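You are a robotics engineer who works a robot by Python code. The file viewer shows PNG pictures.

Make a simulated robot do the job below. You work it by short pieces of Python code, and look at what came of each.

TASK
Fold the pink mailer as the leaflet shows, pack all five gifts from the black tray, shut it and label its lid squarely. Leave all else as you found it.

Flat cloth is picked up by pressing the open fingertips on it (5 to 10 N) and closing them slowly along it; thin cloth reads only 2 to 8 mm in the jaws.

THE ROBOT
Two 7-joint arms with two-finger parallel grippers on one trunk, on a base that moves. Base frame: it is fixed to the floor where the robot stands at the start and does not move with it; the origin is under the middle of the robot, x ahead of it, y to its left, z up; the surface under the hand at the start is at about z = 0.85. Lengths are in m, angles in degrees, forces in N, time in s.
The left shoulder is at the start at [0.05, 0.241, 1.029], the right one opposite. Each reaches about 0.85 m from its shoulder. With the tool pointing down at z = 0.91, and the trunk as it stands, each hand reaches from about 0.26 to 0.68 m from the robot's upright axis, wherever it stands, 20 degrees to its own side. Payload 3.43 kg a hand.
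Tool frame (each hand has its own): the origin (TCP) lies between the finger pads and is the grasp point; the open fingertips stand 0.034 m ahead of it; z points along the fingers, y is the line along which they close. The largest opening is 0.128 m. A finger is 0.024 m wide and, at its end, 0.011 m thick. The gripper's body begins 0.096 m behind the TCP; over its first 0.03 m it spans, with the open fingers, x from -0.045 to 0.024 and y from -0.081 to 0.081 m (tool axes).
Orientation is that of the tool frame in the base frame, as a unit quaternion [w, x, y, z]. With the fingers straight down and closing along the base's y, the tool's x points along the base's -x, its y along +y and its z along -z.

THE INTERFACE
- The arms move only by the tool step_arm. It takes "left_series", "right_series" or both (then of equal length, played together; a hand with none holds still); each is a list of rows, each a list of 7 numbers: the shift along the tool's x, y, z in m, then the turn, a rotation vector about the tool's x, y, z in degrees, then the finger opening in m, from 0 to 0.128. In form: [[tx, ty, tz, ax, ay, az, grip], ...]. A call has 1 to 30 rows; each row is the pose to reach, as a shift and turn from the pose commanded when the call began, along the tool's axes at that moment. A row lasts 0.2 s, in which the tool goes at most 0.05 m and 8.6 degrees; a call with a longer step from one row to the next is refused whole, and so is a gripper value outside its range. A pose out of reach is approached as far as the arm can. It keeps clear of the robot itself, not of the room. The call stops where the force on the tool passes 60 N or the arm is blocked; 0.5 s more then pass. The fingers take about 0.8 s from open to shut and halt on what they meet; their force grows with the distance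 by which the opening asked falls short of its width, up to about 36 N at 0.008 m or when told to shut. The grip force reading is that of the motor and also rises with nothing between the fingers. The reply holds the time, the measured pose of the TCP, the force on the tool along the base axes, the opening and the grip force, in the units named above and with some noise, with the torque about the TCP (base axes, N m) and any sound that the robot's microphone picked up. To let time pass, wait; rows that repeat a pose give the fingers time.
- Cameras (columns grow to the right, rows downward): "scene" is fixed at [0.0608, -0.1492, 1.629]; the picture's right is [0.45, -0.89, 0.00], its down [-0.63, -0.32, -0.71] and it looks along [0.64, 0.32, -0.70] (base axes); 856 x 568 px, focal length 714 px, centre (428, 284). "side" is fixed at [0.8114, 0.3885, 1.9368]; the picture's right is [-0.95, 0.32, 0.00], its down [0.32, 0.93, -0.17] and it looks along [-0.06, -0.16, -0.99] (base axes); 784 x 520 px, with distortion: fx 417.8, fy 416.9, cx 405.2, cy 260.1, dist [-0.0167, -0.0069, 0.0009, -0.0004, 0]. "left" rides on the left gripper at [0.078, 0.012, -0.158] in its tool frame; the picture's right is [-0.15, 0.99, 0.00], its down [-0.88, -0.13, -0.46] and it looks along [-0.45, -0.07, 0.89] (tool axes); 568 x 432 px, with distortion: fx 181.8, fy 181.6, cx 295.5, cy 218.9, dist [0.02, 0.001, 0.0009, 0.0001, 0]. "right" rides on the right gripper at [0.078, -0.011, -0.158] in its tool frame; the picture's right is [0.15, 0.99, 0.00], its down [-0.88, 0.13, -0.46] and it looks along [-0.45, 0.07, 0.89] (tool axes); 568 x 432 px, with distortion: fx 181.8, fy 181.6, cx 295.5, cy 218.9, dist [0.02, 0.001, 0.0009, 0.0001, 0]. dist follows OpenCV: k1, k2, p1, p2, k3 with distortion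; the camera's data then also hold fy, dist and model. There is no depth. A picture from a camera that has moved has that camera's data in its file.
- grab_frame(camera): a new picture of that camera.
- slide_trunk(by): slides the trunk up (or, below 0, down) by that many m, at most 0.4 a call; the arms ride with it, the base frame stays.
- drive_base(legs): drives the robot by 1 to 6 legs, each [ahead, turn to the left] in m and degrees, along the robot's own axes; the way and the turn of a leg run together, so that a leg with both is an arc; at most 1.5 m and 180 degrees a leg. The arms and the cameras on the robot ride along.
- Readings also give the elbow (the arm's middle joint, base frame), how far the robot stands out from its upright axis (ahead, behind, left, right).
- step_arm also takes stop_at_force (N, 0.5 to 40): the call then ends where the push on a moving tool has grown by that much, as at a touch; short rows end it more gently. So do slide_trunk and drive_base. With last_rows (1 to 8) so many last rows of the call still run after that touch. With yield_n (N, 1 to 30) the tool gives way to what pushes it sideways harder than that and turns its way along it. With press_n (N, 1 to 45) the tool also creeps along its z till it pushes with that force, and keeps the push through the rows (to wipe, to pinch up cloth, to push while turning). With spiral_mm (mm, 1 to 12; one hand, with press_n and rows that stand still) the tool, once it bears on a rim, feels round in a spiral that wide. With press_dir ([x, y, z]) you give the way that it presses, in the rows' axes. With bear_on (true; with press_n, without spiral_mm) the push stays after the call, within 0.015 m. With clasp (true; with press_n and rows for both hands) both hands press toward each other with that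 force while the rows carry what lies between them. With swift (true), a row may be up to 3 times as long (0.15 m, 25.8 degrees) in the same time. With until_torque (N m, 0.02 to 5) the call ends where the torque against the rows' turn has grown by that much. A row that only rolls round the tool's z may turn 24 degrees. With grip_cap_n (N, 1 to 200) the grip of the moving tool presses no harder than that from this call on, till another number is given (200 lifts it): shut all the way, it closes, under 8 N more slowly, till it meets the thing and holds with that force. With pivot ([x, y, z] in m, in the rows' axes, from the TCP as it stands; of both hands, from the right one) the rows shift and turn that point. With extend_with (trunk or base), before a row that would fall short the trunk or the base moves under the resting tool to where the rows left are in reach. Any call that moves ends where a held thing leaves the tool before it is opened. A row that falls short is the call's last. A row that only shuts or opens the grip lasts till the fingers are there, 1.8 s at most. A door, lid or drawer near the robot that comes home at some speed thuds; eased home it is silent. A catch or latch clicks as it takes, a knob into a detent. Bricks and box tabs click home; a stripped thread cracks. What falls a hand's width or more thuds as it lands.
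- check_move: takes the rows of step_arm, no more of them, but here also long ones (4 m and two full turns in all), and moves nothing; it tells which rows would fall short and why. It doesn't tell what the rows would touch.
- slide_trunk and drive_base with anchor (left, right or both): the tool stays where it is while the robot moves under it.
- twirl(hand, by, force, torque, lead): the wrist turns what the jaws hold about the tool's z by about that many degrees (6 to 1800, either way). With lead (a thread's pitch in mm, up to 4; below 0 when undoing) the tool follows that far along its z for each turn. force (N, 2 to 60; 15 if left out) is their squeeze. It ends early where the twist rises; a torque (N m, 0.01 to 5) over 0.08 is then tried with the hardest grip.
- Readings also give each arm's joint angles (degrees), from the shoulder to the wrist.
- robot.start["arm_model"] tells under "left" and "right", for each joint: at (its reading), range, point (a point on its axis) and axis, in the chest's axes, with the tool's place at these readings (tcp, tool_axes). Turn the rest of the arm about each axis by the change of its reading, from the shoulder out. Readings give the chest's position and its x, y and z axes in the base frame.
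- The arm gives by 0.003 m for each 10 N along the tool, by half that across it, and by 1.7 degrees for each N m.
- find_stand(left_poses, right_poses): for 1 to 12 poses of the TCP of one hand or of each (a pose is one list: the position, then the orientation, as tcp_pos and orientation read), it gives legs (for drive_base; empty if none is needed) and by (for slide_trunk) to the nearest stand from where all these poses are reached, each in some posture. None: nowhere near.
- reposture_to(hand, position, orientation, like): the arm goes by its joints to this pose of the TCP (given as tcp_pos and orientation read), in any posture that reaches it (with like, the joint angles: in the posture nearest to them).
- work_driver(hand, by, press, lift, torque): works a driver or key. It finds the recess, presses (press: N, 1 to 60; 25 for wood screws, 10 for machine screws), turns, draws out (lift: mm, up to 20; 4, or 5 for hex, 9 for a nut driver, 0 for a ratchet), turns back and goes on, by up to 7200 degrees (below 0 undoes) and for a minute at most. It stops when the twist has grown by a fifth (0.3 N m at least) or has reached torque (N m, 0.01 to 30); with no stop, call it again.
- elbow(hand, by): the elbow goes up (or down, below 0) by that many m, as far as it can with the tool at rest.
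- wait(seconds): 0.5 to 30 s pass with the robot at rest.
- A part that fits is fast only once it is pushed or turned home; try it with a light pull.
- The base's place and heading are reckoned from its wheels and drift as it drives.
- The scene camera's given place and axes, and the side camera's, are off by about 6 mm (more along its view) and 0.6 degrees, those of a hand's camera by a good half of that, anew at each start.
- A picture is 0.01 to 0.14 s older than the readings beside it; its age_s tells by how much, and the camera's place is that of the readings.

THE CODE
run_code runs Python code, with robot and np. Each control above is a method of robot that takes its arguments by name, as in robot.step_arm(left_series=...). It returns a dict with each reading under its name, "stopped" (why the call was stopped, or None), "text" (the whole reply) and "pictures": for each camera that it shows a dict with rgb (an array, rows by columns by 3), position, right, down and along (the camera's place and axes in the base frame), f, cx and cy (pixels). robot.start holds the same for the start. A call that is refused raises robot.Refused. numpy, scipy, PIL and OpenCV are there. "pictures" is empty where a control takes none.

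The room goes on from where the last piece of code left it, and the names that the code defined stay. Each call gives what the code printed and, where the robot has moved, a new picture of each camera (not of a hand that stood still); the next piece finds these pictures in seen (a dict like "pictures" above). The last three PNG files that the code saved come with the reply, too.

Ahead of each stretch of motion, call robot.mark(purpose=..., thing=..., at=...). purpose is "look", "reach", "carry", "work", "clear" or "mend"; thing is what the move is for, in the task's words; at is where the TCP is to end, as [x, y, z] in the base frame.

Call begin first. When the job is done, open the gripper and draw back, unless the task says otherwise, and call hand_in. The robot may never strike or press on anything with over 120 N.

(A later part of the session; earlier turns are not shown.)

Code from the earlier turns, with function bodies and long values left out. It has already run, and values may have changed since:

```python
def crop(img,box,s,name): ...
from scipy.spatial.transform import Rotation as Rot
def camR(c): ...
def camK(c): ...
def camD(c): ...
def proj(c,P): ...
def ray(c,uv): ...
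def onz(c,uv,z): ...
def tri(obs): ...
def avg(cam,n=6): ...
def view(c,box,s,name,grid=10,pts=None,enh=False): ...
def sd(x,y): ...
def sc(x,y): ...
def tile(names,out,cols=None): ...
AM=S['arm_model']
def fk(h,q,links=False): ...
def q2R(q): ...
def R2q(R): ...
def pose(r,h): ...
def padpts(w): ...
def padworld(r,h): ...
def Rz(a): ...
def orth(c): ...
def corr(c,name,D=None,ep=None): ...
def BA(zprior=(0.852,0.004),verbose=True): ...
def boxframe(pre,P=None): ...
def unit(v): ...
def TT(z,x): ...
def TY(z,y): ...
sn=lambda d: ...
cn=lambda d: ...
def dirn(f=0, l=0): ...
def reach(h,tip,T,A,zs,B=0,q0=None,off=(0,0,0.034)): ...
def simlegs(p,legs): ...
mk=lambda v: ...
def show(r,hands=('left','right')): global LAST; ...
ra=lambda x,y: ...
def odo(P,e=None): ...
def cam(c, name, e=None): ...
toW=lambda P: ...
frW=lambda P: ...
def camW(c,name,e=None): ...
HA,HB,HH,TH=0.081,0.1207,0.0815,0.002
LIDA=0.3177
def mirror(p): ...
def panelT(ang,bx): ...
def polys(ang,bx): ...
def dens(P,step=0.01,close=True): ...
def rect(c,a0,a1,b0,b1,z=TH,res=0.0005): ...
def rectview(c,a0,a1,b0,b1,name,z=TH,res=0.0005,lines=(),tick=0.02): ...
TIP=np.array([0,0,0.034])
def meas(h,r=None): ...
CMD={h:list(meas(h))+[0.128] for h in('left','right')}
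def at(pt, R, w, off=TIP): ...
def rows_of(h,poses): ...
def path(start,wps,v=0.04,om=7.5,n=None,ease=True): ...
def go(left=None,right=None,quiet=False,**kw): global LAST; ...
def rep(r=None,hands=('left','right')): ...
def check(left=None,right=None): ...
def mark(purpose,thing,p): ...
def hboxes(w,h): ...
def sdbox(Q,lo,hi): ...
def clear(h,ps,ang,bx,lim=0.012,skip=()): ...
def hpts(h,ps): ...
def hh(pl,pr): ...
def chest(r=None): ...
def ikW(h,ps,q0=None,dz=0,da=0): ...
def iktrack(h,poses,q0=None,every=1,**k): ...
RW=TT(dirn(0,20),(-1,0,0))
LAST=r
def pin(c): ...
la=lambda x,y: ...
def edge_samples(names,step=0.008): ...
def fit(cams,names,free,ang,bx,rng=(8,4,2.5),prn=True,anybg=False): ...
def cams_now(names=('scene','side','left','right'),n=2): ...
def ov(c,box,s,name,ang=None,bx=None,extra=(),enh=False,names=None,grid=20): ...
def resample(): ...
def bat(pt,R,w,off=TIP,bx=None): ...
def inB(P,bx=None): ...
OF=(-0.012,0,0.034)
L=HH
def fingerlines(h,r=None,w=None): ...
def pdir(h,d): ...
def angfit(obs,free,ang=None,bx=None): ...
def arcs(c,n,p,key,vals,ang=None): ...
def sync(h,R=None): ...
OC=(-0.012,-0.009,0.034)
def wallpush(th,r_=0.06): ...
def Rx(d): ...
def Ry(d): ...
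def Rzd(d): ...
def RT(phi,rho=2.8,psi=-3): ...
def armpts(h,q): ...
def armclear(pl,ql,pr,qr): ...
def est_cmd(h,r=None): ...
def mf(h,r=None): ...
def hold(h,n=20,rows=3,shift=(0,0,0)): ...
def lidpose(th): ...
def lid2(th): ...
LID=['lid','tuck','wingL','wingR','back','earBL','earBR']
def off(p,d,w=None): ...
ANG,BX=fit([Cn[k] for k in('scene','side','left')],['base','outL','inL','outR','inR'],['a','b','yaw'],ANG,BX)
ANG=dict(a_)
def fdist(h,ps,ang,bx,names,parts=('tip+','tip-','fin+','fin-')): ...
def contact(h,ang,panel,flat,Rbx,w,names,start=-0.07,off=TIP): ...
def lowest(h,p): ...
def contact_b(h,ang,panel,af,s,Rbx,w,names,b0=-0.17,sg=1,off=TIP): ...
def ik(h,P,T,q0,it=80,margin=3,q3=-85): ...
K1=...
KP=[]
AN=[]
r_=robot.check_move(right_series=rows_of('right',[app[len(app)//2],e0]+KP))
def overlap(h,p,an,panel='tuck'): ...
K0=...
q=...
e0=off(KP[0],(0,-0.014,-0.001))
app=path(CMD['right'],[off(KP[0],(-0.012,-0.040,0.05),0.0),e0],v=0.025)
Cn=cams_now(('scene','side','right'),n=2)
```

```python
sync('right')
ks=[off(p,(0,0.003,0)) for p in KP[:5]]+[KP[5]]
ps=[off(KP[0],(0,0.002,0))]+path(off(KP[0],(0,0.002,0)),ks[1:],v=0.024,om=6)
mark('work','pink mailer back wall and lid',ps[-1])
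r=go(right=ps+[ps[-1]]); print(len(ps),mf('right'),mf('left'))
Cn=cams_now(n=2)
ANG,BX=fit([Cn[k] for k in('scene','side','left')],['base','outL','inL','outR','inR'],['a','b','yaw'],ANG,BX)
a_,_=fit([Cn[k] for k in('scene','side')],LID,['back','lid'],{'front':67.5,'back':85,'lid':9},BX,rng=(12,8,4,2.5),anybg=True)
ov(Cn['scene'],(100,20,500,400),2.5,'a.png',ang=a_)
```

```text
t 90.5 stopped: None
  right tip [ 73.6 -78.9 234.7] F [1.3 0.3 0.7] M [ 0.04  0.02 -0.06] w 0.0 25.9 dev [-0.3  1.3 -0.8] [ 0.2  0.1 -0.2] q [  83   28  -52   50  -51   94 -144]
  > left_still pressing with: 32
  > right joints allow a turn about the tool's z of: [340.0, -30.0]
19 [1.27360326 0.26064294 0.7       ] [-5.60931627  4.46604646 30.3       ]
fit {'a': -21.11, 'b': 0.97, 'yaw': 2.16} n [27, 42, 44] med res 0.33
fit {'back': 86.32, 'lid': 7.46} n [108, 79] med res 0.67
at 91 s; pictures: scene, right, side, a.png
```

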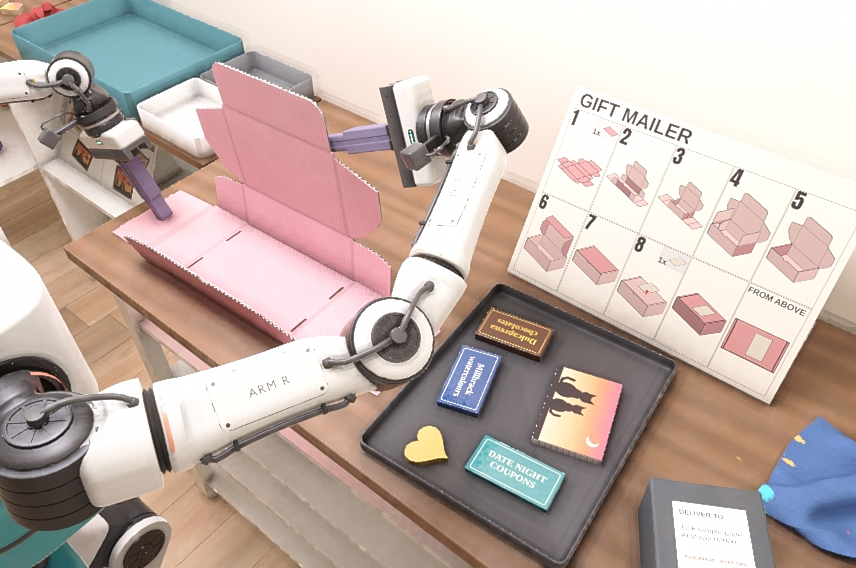

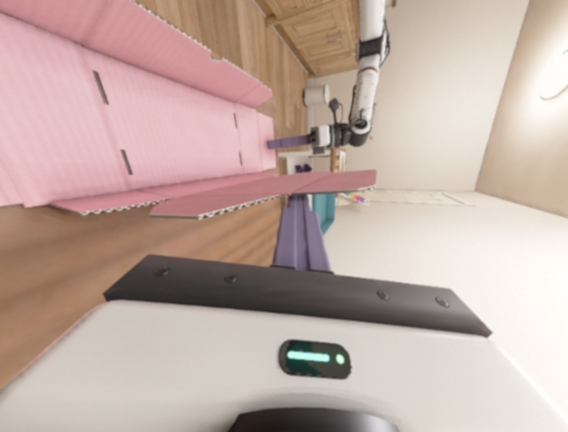

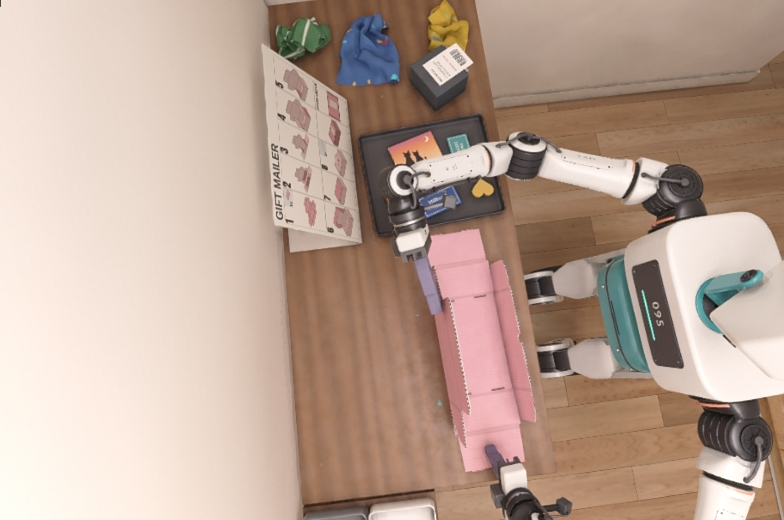

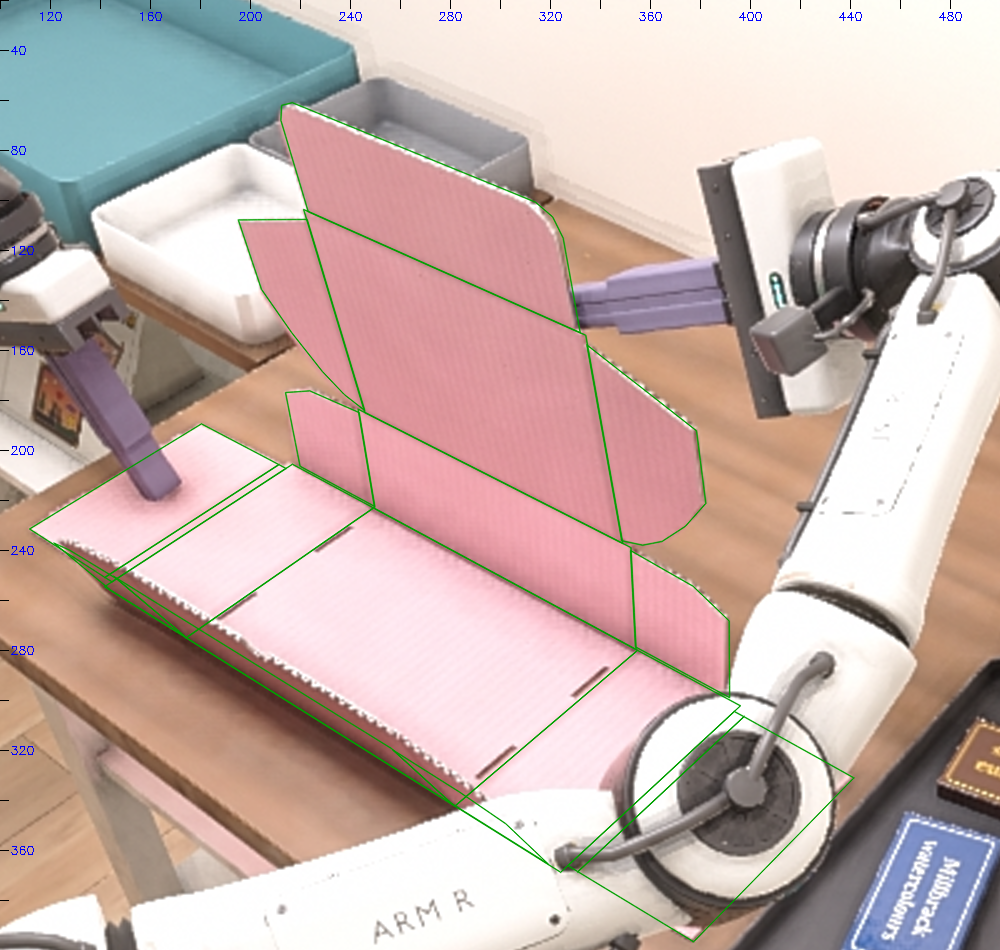

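```python
an={'front':66,'back':147,'lid':6}
pe,s=contact('right',an,'lid',(0.180,-0.08),TT((0,0.72,-0.69),(-1,0,0)),0,['lid','back'])
an2={'front':66,'back':131,'lid':4}
pm,s=contact('right',an2,'lid',(0.19,-0.083),TT((-0.06,0.79,-0.61),(-1,0,0.08)),0,['lid','back'])
ps=path(CMD['right'],[KP[6],KP[7],pm,pe],v=0.022,om=6)
mark('work','pink mailer back wall',pe)
r=go(right=ps+[pe]*3); print(mf('right'),mf('left'),r['right_elbow'])
Cn=cams_now(('scene','side','right'),n=1)
a_,_=fit([Cn[k] for k in('scene','side')],['lid','tuck','wingL','wingR'],['back','lid'],an,BX,rng=(8,4,2.5),anybg=True)
ov(Cn['scene'],(100,120,460,400),3,'a.png',ang=a_)
for i in range(2):
    r=robot.wait(seconds=3); LAST=r; print(r['clock'],mf('right'),meas('right')[0].round(4))
```

```text
t 93.4 stopped: None
  right tip [-16.2 -80.4  69.5] F [-0.6 -4.6 10. ] M [0.08 0.12 0.05] w 0.0 26.1 dev [-1.   1.1 -1.4] [ 0.2  0.1 -0.2] q [  68   47  -60   98  -71   72 -136]
  > left_mean force: [-4.15, 5.28, 31.62]
  > left_still pressing with: 32
  > right_mean force: [-0.77, -4.92, 11.62]
  > right joints allow a turn about the tool's z of: [350.0, -30.0]
[ 0.23206827 -4.9744793  11.62      ] [-5.1243448   4.34073615 31.62      ] [0.3957, 0.0409, 1.0321]
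fit {'back': 141.8, 'lid': 17.01} n [80, 76] med res 0.94
97.8 [-2.14453276 -3.73582377  7.63      ] [-0.0159 -0.104   0.0912]
100.8 [-1.65892303 -3.5649929   7.21      ] [-0.0159 -0.104   0.091 ]
at 101 s; pictures: scene, right, side, a.png
```

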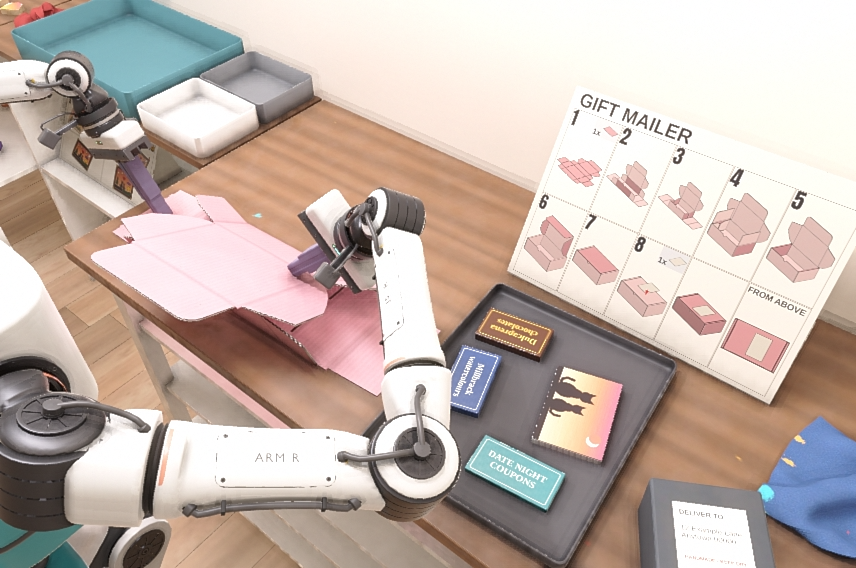

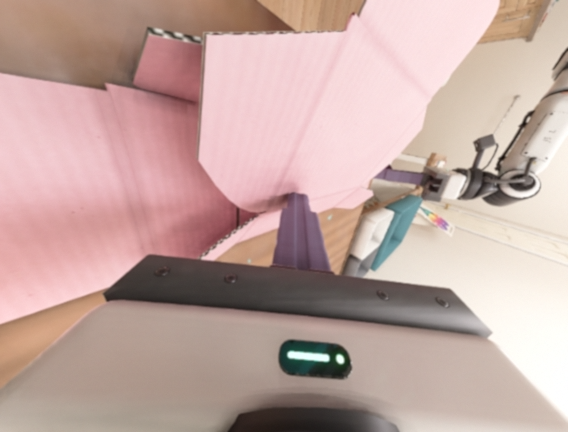

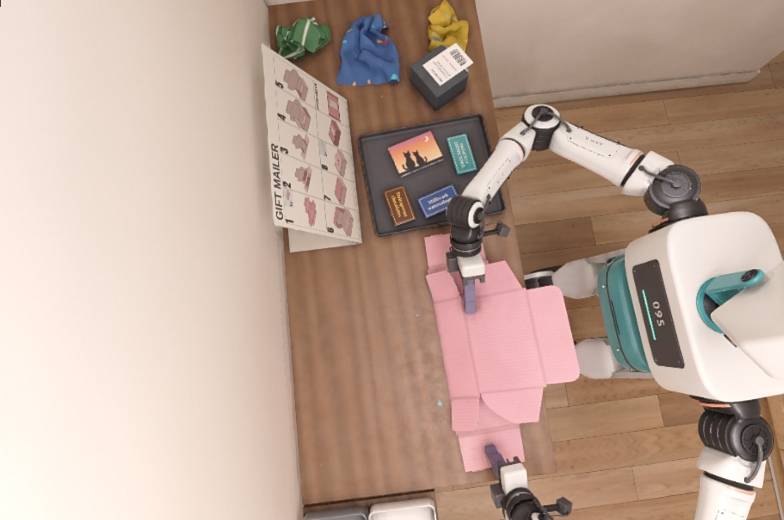

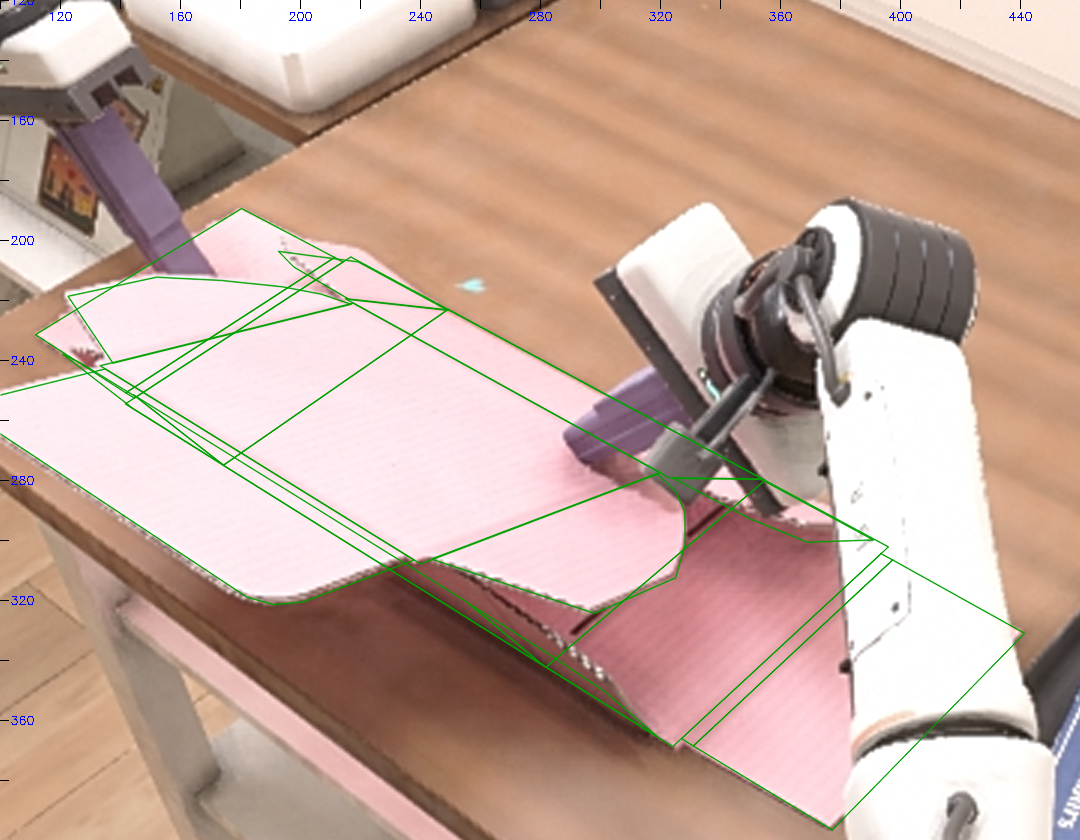

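```python
ps_=[]
for bk,af,bt,z in ((120,0.185,-0.085,(-0.08,0.8,-0.6)),(95,0.18,-0.095,(-0.2,0.84,-0.5)),(76,0.17,-0.108,(-0.22,0.86,-0.46))):
    an={'front':66,'back':bk,'lid':3}; p,s=contact('right',an,'lid',(af,bt),TT(z,(-1,0,0.1)),0,['lid','back','wingR','earBR']); ps_.append(p)
    print(bk,round(s*1e3),clear('right',p,an,BX)[:3]); q=iktrack('right',[p])
ex=[off(ps_[-1],(0.012,-0.05,-0.005)),bat((0.14,-0.222,0.075),TT((-0.1,0.8,-0.58),(-1,0,0.1)),0)]
for p in ex: print(clear('right',p,{'back':58},BX)[:3]); q=iktrack('right',[p])
print(hpts('right',ex[-1]).max(0),hpts('right',ex[-1]).min(0))
```

```text
120 -14 [('lid', 'tip-', 0.1), ('lid', 'tip+', 4.2), ('wingR', 'fin-', 6.5)]
  r0 err 0mm 0d [  86   44  -83   81  -45   69 -151] elbow [-0.2  -0.46  0.24]
95 -13 [('lid', 'tip-', 0.1), ('lid', 'tip+', 1.6), ('wingR', 'tip-', 1.9)]
  r0 err 0mm 0d [  83   30  -79   49  -39   87 -165] elbow [-0.16 -0.4   0.23]
76 -13 [('lid', 'tip+', 0.0), ('wingR', 'tip+', 0.8), ('wingR', 'tip-', 0.9)]
  r0 err 0mm 9d [  83   15  -74   15  -44  102 -169] elbow [-0.13 -0.32  0.23]
[('wingR', 'tip+', 1.4), ('wingR', 'fin+', 2.8), ('earBR', 'tip-', 4.6)]
  r0 err 20mm 10d [  83   22  -77   20  -41  103 -169] elbow [-0.14 -0.36  0.23]
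[]
  r0 err 12mm 17d [  87   19  -77    5  -51  107 -169] elbow [-0.14 -0.34  0.25]
[ 0.21344686 -0.20819946  0.29981064] [ 0.04717922 -0.49695122  0.06468546]
at 101 s; pictures: none, as the robot has not moved
```

```python
RE=TT((0.03,0.78,-0.62),(-1,0,0))
ps_=[]
for bk,af,bt,z in ((120,0.185,-0.085,(-0.05,0.78,-0.62)),(97,0.175,-0.10,(-0.08,0.8,-0.6)),(80,0.150,-0.145,(-0.02,0.8,-0.6)),(68,0.138,-0.185,(0.03,0.78,-0.62))):
    an={'front':66,'back':bk,'lid':3}; p,s=contact('right',an,'lid',(af,bt),TT(z,(-1,0,0.03)),0,['lid','back','wingR','earBR']); ps_.append(p)
    print(bk,round(s*1e3),clear('right',p,an,BX)[:3],lowest('right',p)); q=iktrack('right',[p])
ex=bat((0.122,-0.222,0.045),RE,0); print(clear('right',ex,{'back':57},BX)[:3],lowest('right',ex)); q=iktrack('right',[ex])
sync('right'); CMD['right'][0]=pe[0].copy()
ps=path(CMD['right'],ps_+[ex],v=0.025,om=6)
mark('clear','pink mailer back wall',ex)
r=go(right=ps+[ex]*2)
Cn=cams_now(n=2)
ANG={'front':66,'back':57,'lid':3}
ANG,BX=fit([Cn[k] for k in('scene','side','left')],['base','outL','inL','outR','inR'],['a','b','yaw'],ANG,BX)
for b0 in (50,58,65): a_,_=fit([Cn[k] for k in('scene','side')],LID,['back','lid'],{'front':66,'back':b0,'lid':2},BX,rng=(16,10,5,2.5),anybg=True)
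ov(Cn['scene'],(100,20,500,400),2.5,'a.png',ang=a_)
```

```text
120 -14 [('lid', 'tip-', 0.1), ('lid', 'tip+', 4.3), ('wingR', 'fin-', 7.2)] 89
  r0 err 0mm 0d [  86   45  -83   83  -48   67 -151] elbow [-0.2  -0.47  0.25]
97 -14 [('lid', 'tip-', 0.1), ('wingR', 'tip-', 1.0), ('lid', 'tip+', 2.1)] 87
  r0 err 0mm 0d [  85   38  -81   65  -45   76 -160] elbow [-0.18 -0.43  0.24]
80 -14 [('earBR', 'tip+', 0.0), ('earBR', 'tip-', 0.2), ('earBR', 'fin-', 1.2)] 58
  r0 err 0mm 0d [  81   39  -79   59  -47   78 -166] elbow [-0.18 -0.44  0.22]
68 -17 [('earBR', 'tip+', 0.0), ('earBR', 'tip-', 2.2)] 39
  r0 err 0mm 1d [  78   41  -75   55  -51   79 -169] elbow [-0.19 -0.45  0.21]
[] 36
  r0 err 0mm 6d [  75   40  -67   48  -56   86 -169] elbow [-0.19 -0.45  0.2 ]
t 103.9 stopped: None
  right tip [ 110.5 -214.2   43.2] F [-0.3  1.1 -0.6] M [-0.02  0.01 -0.02] w 0.0 26.1 dev [ 1.4  2.1 -1.8] [ 0.1  0.3 -0.1] q [  71   38  -56   48  -65   90 -173]
  > left_mean force: [-4.89, 4.87, 32.23]
  > left_still pressing with: 32
  > right_mean force: [-0.23, -0.31, 0.05]
  > right joints allow a turn about the tool's z of: [350.0, 0.0]
fit {'a': -20.61, 'b': 0.59, 'yaw': 2.17} n [51, 54, 28] med res 0.37
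fit {'back': 79.1, 'lid': -55.0} n [43, 20] med res 0.69
fit {'back': 79.13, 'lid': -28.38} n [41, 20] med res 0.69
fit {'back': 79.08, 'lid': -24.42} n [41, 20] med res 0.7
at 104 s; pictures: scene, right, side, a.png
```

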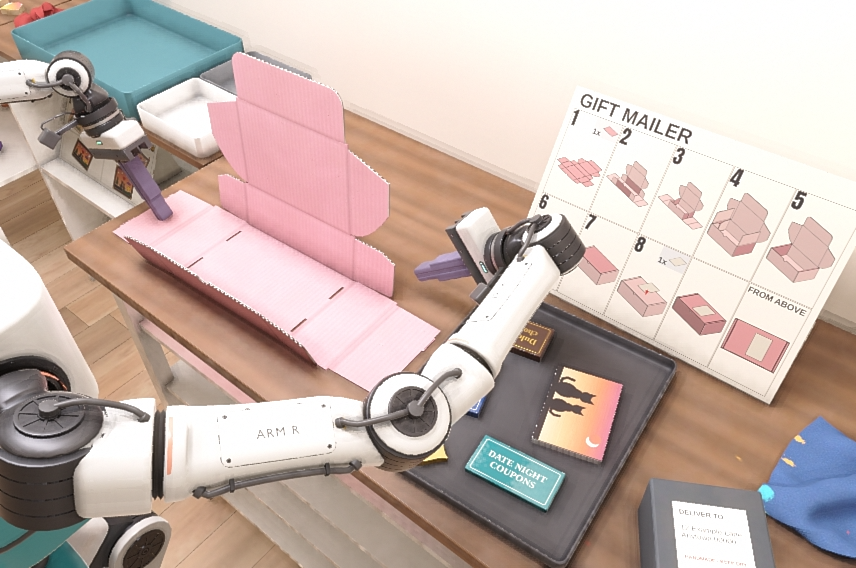

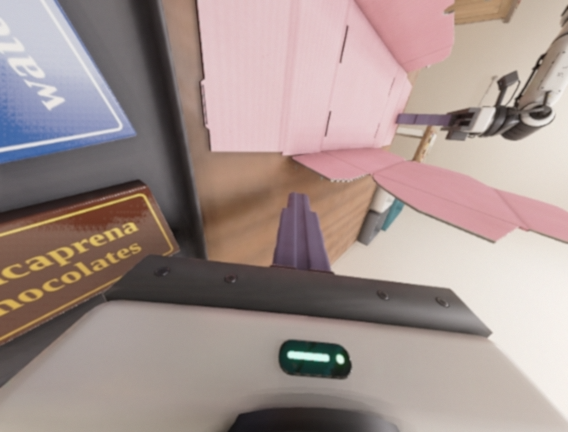

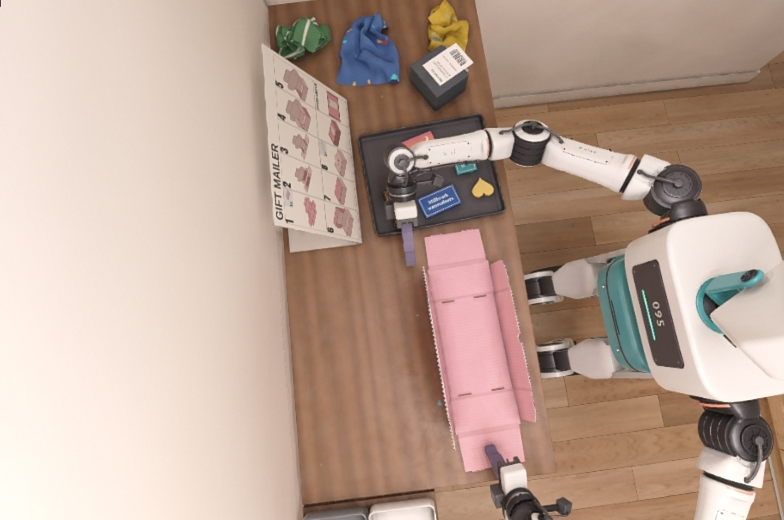

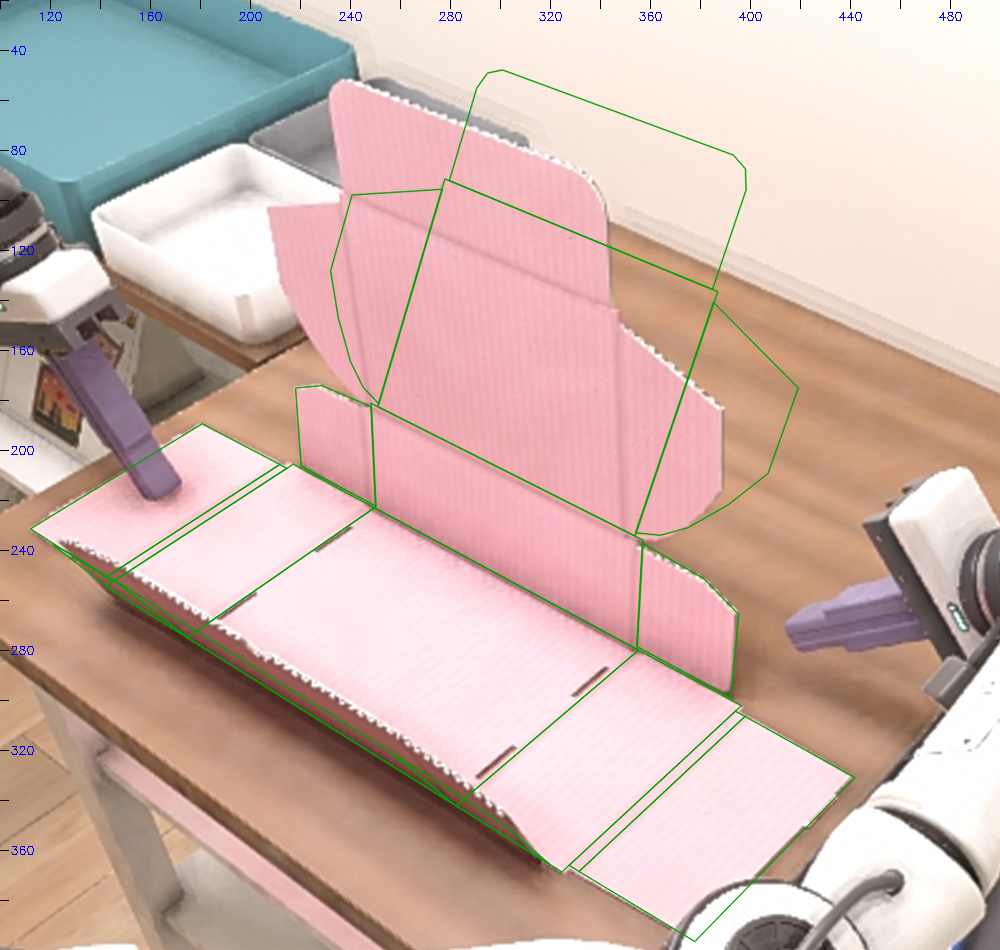

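```python
a_,_=fit([Cn[k] for k in('scene','side','right')],LID,['back','lid'],{'front':66,'back':79,'lid':6},BX,rng=(6,4,2.5),anybg=True); ANG=dict(a_)
def earpath(h,e,keys,ang0,prn=True):
    wall='back' if 'B' in e else 'front'; g=1 if 'B' in e else -1; s=1 if e[-1]=='L' else -1; out=[]; q=LAST[h+'_joint angles']
    for psi,th,hh_,rho,z,x in keys:
        an=dict(ang0); an[wall]=th; an[e]=psi
        z=(z[0],-s*z[1],z[2]); x=(x[0],-s*x[1],x[2])
        p,sv=contact(h,an,e,(g*(HA+hh_),s*(0.119+rho)),TT(z,x),0,[e],start=-0.035); out.append(p)
        q,er,eo,el=ikW(h,p,q)
        if prn: print(psi,round(sv*1e3),'ik',round(er*1e3),round(eo),q.round(),'low',lowest(h,p),clear(h,p,an,BX,skip=(e,))[:3])
    return out
KB=[(0,79,0.036,0.060,(0.06,0.72,-0.69),(-1,0,0.2)),
(25,83,0.032,0.060,(0.06,0.70,-0.71),(-1,0,0.2)),
(55,85,0.028,0.058,(0.06,0.66,-0.75),(-1,0,0.15)),
(85,82,0.026,0.056,(0.08,0.6,-0.8),(-1,0,0.1)),
(110,77,0.024,0.056,(0.14,0.5,-0.85),(-1,0,0.05)),
(130,74,0.023,0.056,(0.22,0.4,-0.89),(-1,0,0)),
(148,72,0.023,0.056,(0.28,0.33,-0.9),(-1,0,0))]
EB=earpath('right','earBR',KB,ANG)
```

```text
fit {'back': 80.34, 'lid': 5.83} n [110, 52, 74] med res 0.76
0 -19 ik 0 0 [  81.   45.  -82.   66.  -53.   72. -158.] low 24 []
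25 -14 ik 0 0 [  82.   51.  -83.   78.  -55.   68. -153.] low 26 []
55 -13 ik 0 0 [  83.   54.  -84.   89.  -60.   65. -147.] low 25 []
85 -11 ik 0 0 [  85.   52.  -85.   96.  -68.   64. -138.] low 27 []
110 -12 ik 0 0 [  87.   48.  -85.  100.  -78.   65. -127.] low 30 []
130 -12 ik 0 0 [  89.   42.  -85.  103.  -89.   67. -118.] low 30 []
148 -13 ik 0 0 [  89.   38.  -85.  103.  -97.   70. -112.] low 28 []
at 104 s; pictures: none, as the robot has not moved
```

```python
sync('right')
ps=path(CMD['right'],[off(EB[0],(0.006,-0.002,0))]+EB[1:],v=0.016,om=6)
mark('work','pink mailer right back ear',EB[-1])
r=go(right=ps+[ps[-1]]*2); print(len(ps),mf('right'),mf('left'))
Cn=cams_now(('scene','side','right'),n=1)
an=dict(ANG); an.update(back=72,earBR=148)
ov(Cn['scene'],(230,160,420,340),4,'t1.jpg',ang=an,names=['back','earBR','base','earBL']); ov(Cn['right'],(180,100,440,280),3,'t2.jpg',ang=an,names=['back','earBR','base'])
tile(['t1.jpg','t2.jpg'],'a.png')
r=robot.wait(seconds=3.5); LAST=r; print(r['clock'],mf('right'))
```

```text
t 108.3 stopped: None
  right tip [ 32.6 -75.7  34. ] F [-1.3 -0.8  1. ] M [0.01 0.   0.  ] w 0.0 26.0 dev [ 0.6 -0.1 -1.4] [ 0.1  0.1 -0.2] q [  77   36  -71  103 -103   79 -114]
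  > left_mean force: [-5.07, 4.87, 32.15]
  > left_still pressing with: 32
  > right_mean force: [-0.49, -0.13, 0.74]
  > right joints allow a turn about the tool's z of: [300.0, -60.0]
16 [-0.45398616 -0.22560266  0.74      ] [-5.94346126  3.75460628 32.15      ]
111.9 [-0.21767543 -0.88154263  0.18      ]
at 112 s; pictures: scene, right, side, a.png
```

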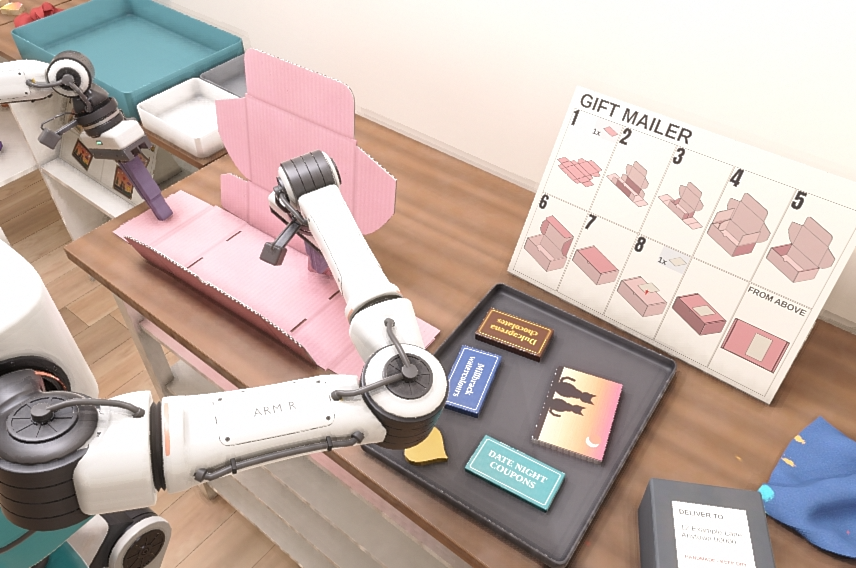

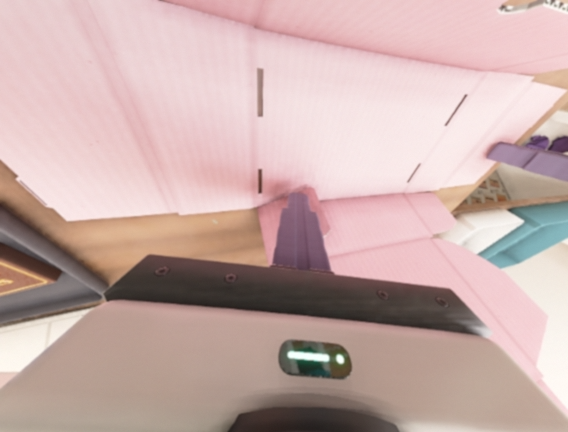

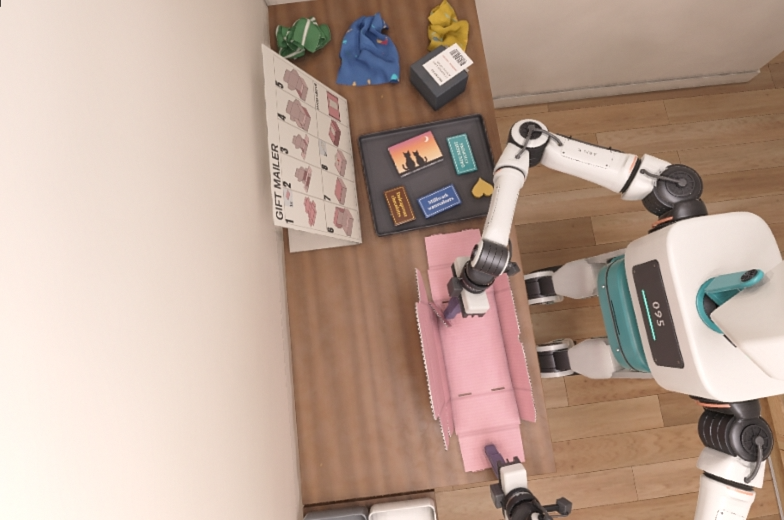

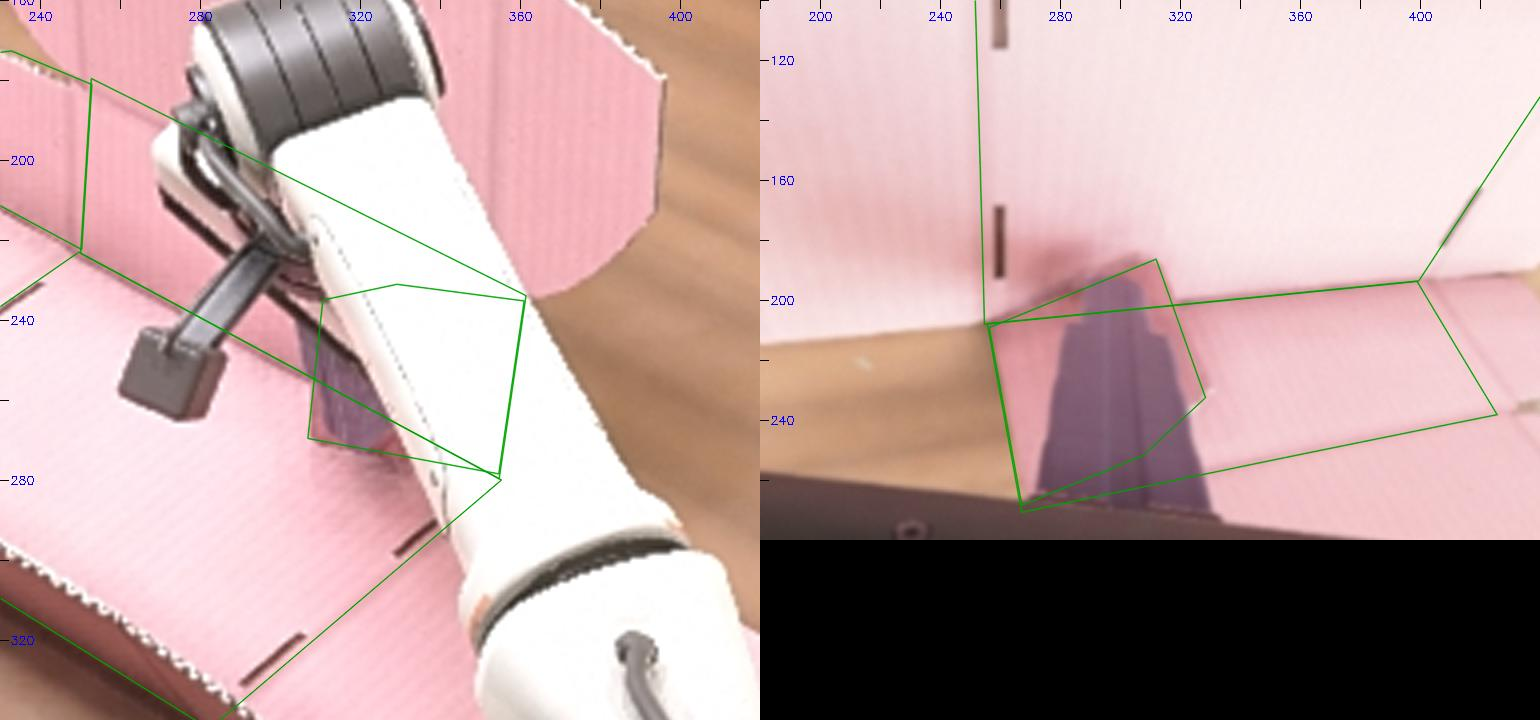

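```python
bw=-0.035
def wallpush(th,r_=0.062): return bat((-HA-r_*cn(th)-0.001*sn(th),bw-0.008,0.001+r_*sn(th)-0.001*cn(th)),RW,0,OC)
st=bat((-HA-L*cn(64)-0.006,bw,0.060),RW,0,OF)
wp=[bat((0.015,-0.098,0.04),TT((0.14,0.42,-0.9),(-1,0,0)),0),bat((-0.025,-0.10,0.07),TT((0.06,0.38,-0.92),(-1,0,0)),0),bat((-0.085,-0.07,0.105),RW,0),bat((-0.135,-0.042,0.098),RW,0),st]
ps=path(CMD['right'],wp,v=0.025,om=6)
an=dict(ANG); an['earBR']=95
print([clear('right',p,an,BX)[:1] for p in ps[3:]])
mark('reach','pink mailer front wall',st)
r=go(right=ps,quiet=True)
arc=[bat((-HA-L*cn(th)-0.001,bw,z),RW,0,OF) for th,z in [(70,.060),(81,.061)]]+[wallpush(t) for t in (92,104,116,127,136,142,145,145,145)]
mark('work','pink mailer front wall',arc[-1])
r=go(right=arc); print(mf('right'))
r=robot.wait(seconds=9); LAST=r; print(r['clock'],mf('right'))
back=[wallpush(t) for t in (141,132,120,107,95)]+[bat((-HA-L*cn(th)-0.001,bw-0.01*i,z),RW,0,OF) for i,(th,z) in enumerate([(84,.060),(75,.058),(68,.056)])]
mark('clear','pink mailer front wall',back[-1])
r=go(right=back)
Cn=cams_now(n=2)
ANG,BX=fit([Cn[k] for k in('scene','side','left')],['base','outL','inL','outR','inR'],['a','b','yaw'],ANG,BX)
a_,_=fit([Cn[k] for k in('scene','side')],['lid','tuck','wingL','wingR','earBL'],['back','lid'],ANG,BX,rng=(10,6,4,2.5),anybg=True); ANG=dict(a_); ANG.update(front=80,earBR=75)
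ov(Cn['scene'],(110,160,420,390),3.6,'a.png',extra=arcs(0,'earFL',(-.1445,.1955),'front',range(60,110,10)))
ov(Cn['side'],(400,240,560,450),5,'b.png')
```

```text
[[('earBR', 'tip-', 10.2)], [], [], [], [], [], [], [('front', 'tip-', 11.9)], [('front', 'tip+', 7.6)], [('front', 'tip+', 7.6)]]
t 117.4 stopped: None
  right tip [-63.4 -37.9  44.6] F [-5.2 -1.2  8. ] M [ 0.02  0.06 -0.03] w 0.0 25.6 dev [ 1.5 -1.8 -0.6] [0.2 0.3 0.1] q [  80   31  -71  104  -88   87 -108]
  > left_mean force: [-3.35, 4.99, 31.24]
  > left_still pressing with: 32
  > right_mean force: [-5.1, -0.19, 8.48]
  > right joints allow a turn about the tool's z of: [280.0, -60.0]
[-4.95834958 -1.20866432  8.48      ]
126.5 [-3.38131379 -0.38576815  6.45      ]
t 129.3 stopped: None
  right tip [-142.8  -59.1   56.4] F [ 0.3  0.1 -0.7] M [-0.    0.01  0.03] w 0.0 26.4 dev [0.2 0.  0.5] [-0.   0.1 -0. ] q [ 80  38 -68 123 -85  88 -96]
  > left_still pressing with: 32
  > right joints allow a turn about the tool's z of: [270.0, -70.0]
fit {'a': -20.62, 'b': 0.09, 'yaw': 2.16} n [33, 54, 31] med res 0.35
fit {'back': 79.1, 'lid': 0.77} n [82, 76] med res 0.86
at 129 s; pictures: scene, right, side, a.png, b.png
```

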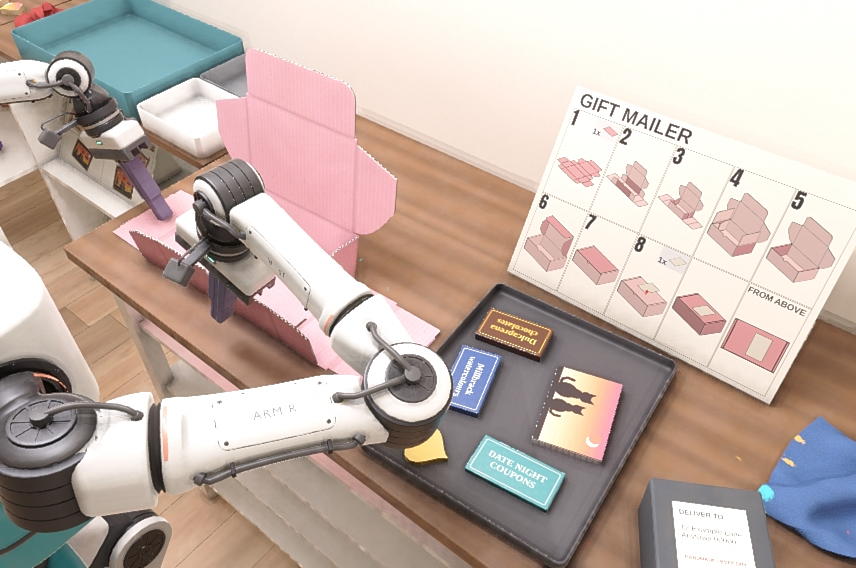

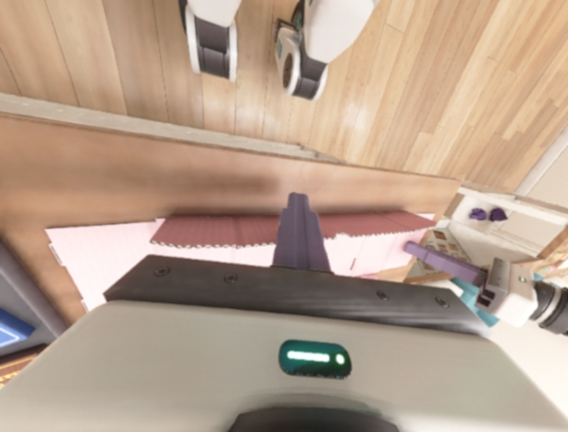

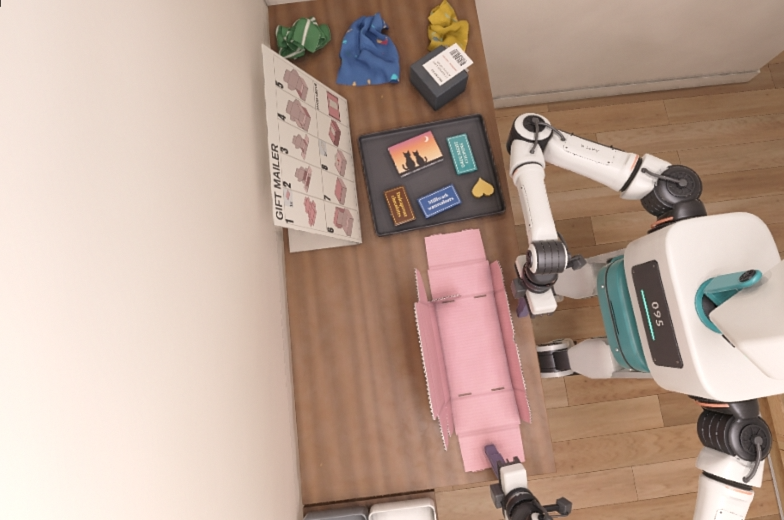

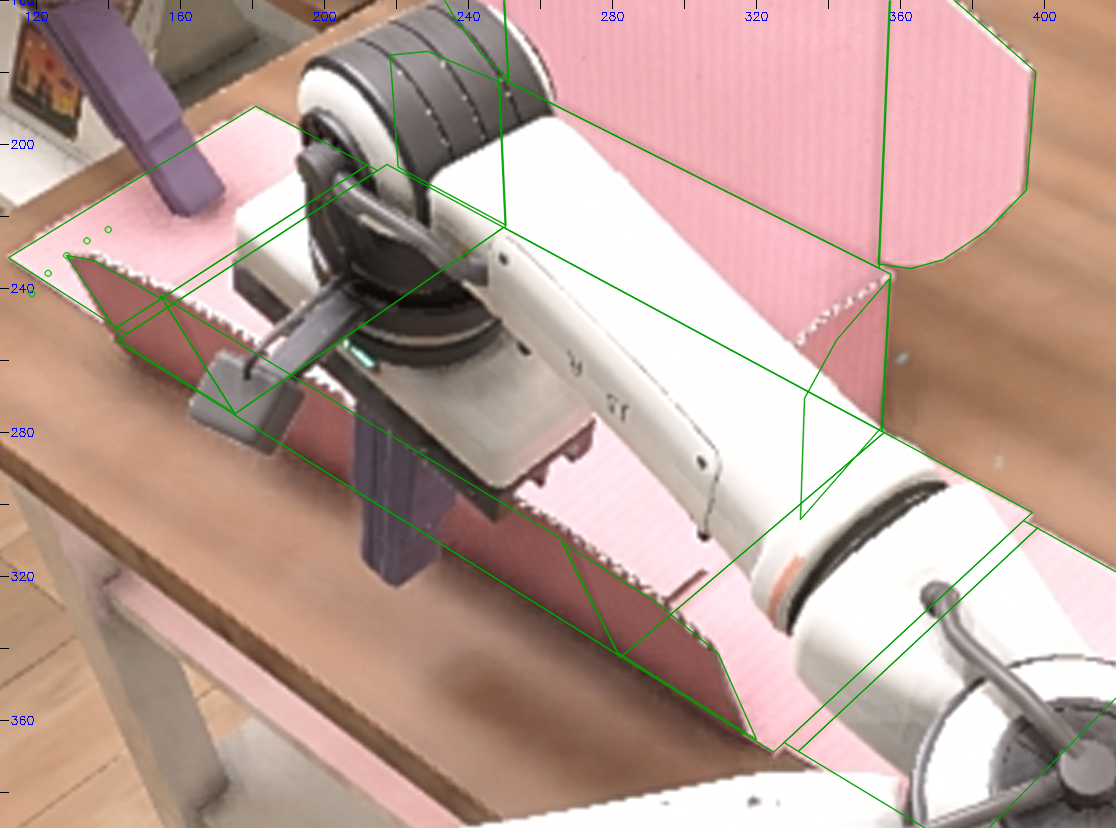

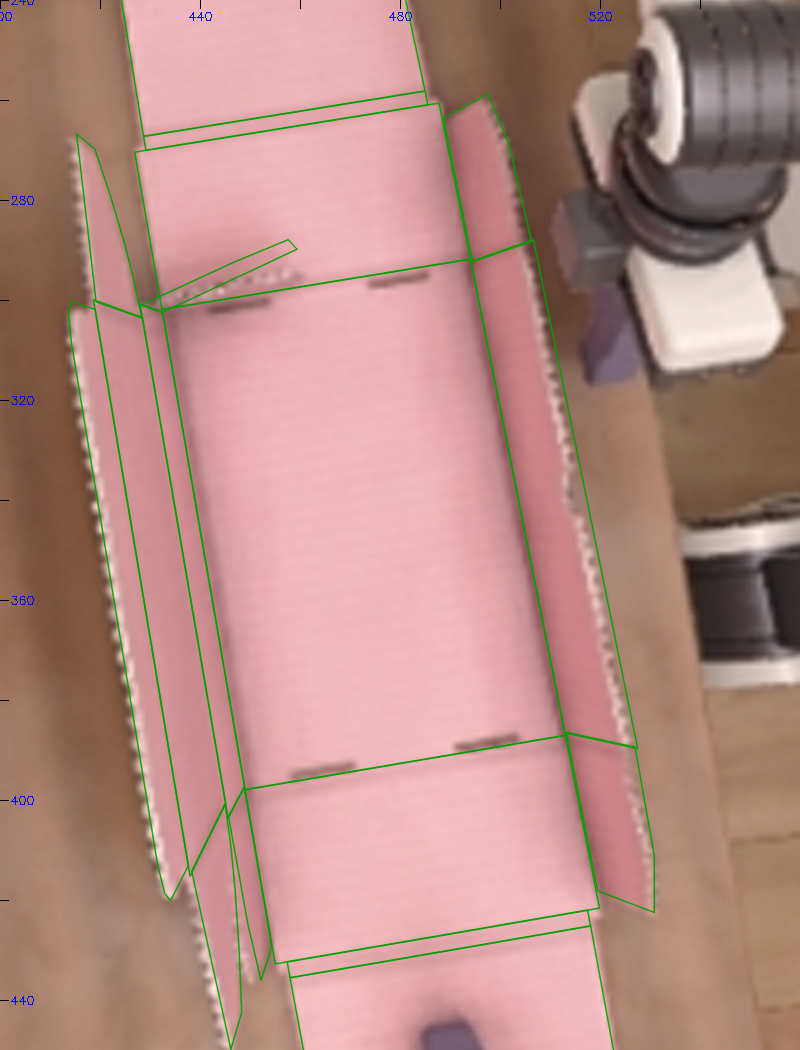

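```python
ANG.update(front=81,earBR=88,back=80,lid=0)
KF=[(0,81,0.038,0.058,(0.0,0.55,-0.83),(-1,0,0)),
(25,84,0.033,0.058,(0.0,0.55,-0.83),(-1,0,0)),
(55,86,0.028,0.057,(0.0,0.55,-0.83),(-1,0,0)),
(85,84,0.026,0.055,(-0.03,0.52,-0.85),(-1,0,0)),
(110,80,0.024,0.055,(-0.10,0.46,-0.88),(-1,0,0)),
(130,78,0.023,0.055,(-0.17,0.4,-0.9),(-1,0,0)),
(145,77,0.023,0.055,(-0.22,0.33,-0.92),(-1,0,0))]
EF=earpath('right','earFR',KF,ANG)
sync('right')
st=off(EF[0],(-0.007,0,0))
ps=path(CMD['right'],[off(st,(-0.008,0.04,0.006)),st],v=0.03)
print([clear('right',p,ANG,BX)[:1] for p in ps])
mark('reach','pink mailer right front ear',st); go(right=ps,quiet=True)
ps=path(CMD['right'],EF[1:],v=0.016,om=6)
mark('work','pink mailer right front ear',EF[-1])
r=go(right=ps+[ps[-1]]*2)
r=robot.wait(seconds=4); LAST=r
```

```text
0 -18 ik 0 0 [  86.   72.  -85.  122.  -67.   67. -135.] low 30 []
25 -15 ik 0 0 [  86.   67.  -85.  115.  -66.   68. -137.] low 29 []
55 -13 ik 0 0 [  86.   61.  -85.  109.  -67.   68. -138.] low 26 []
85 -11 ik 0 0 [  87.   53.  -85.  104.  -69.   71. -134.] low 26 []
110 -12 ik 0 0 [  88.   46.  -85.   99.  -69.   76. -130.] low 28 []
130 -14 ik 0 0 [  89.   39.  -85.   95.  -68.   81. -128.] low 28 []
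145 -14 ik 0 0 [  90.   34.  -85.   93.  -69.   85. -125.] low 27 []
[[], [], [], [], [], [('earFR', 'fin+', 8.2)], [('earFR', 'fin+', 7.0)]]
t 134.2 stopped: None
  right tip [-61.5 -84.4  33.3] F [ 0.6 -0.6  0.5] M [-0.01  0.02  0.02] w 0.0 26.5 dev [ 0.8 -1.3  0.3] [-0.   0.2 -0.3] q [  79   33  -70   93  -77   94 -122]
  > left_mean force: [-3.6, 5.27, 32.55]
  > left_still pressing with: 32
  > right_mean force: [0.46, -0.59, 0.41]
  > right joints allow a turn about the tool's z of: [300.0, -50.0]
at 138 s; pictures: scene, right, side
```

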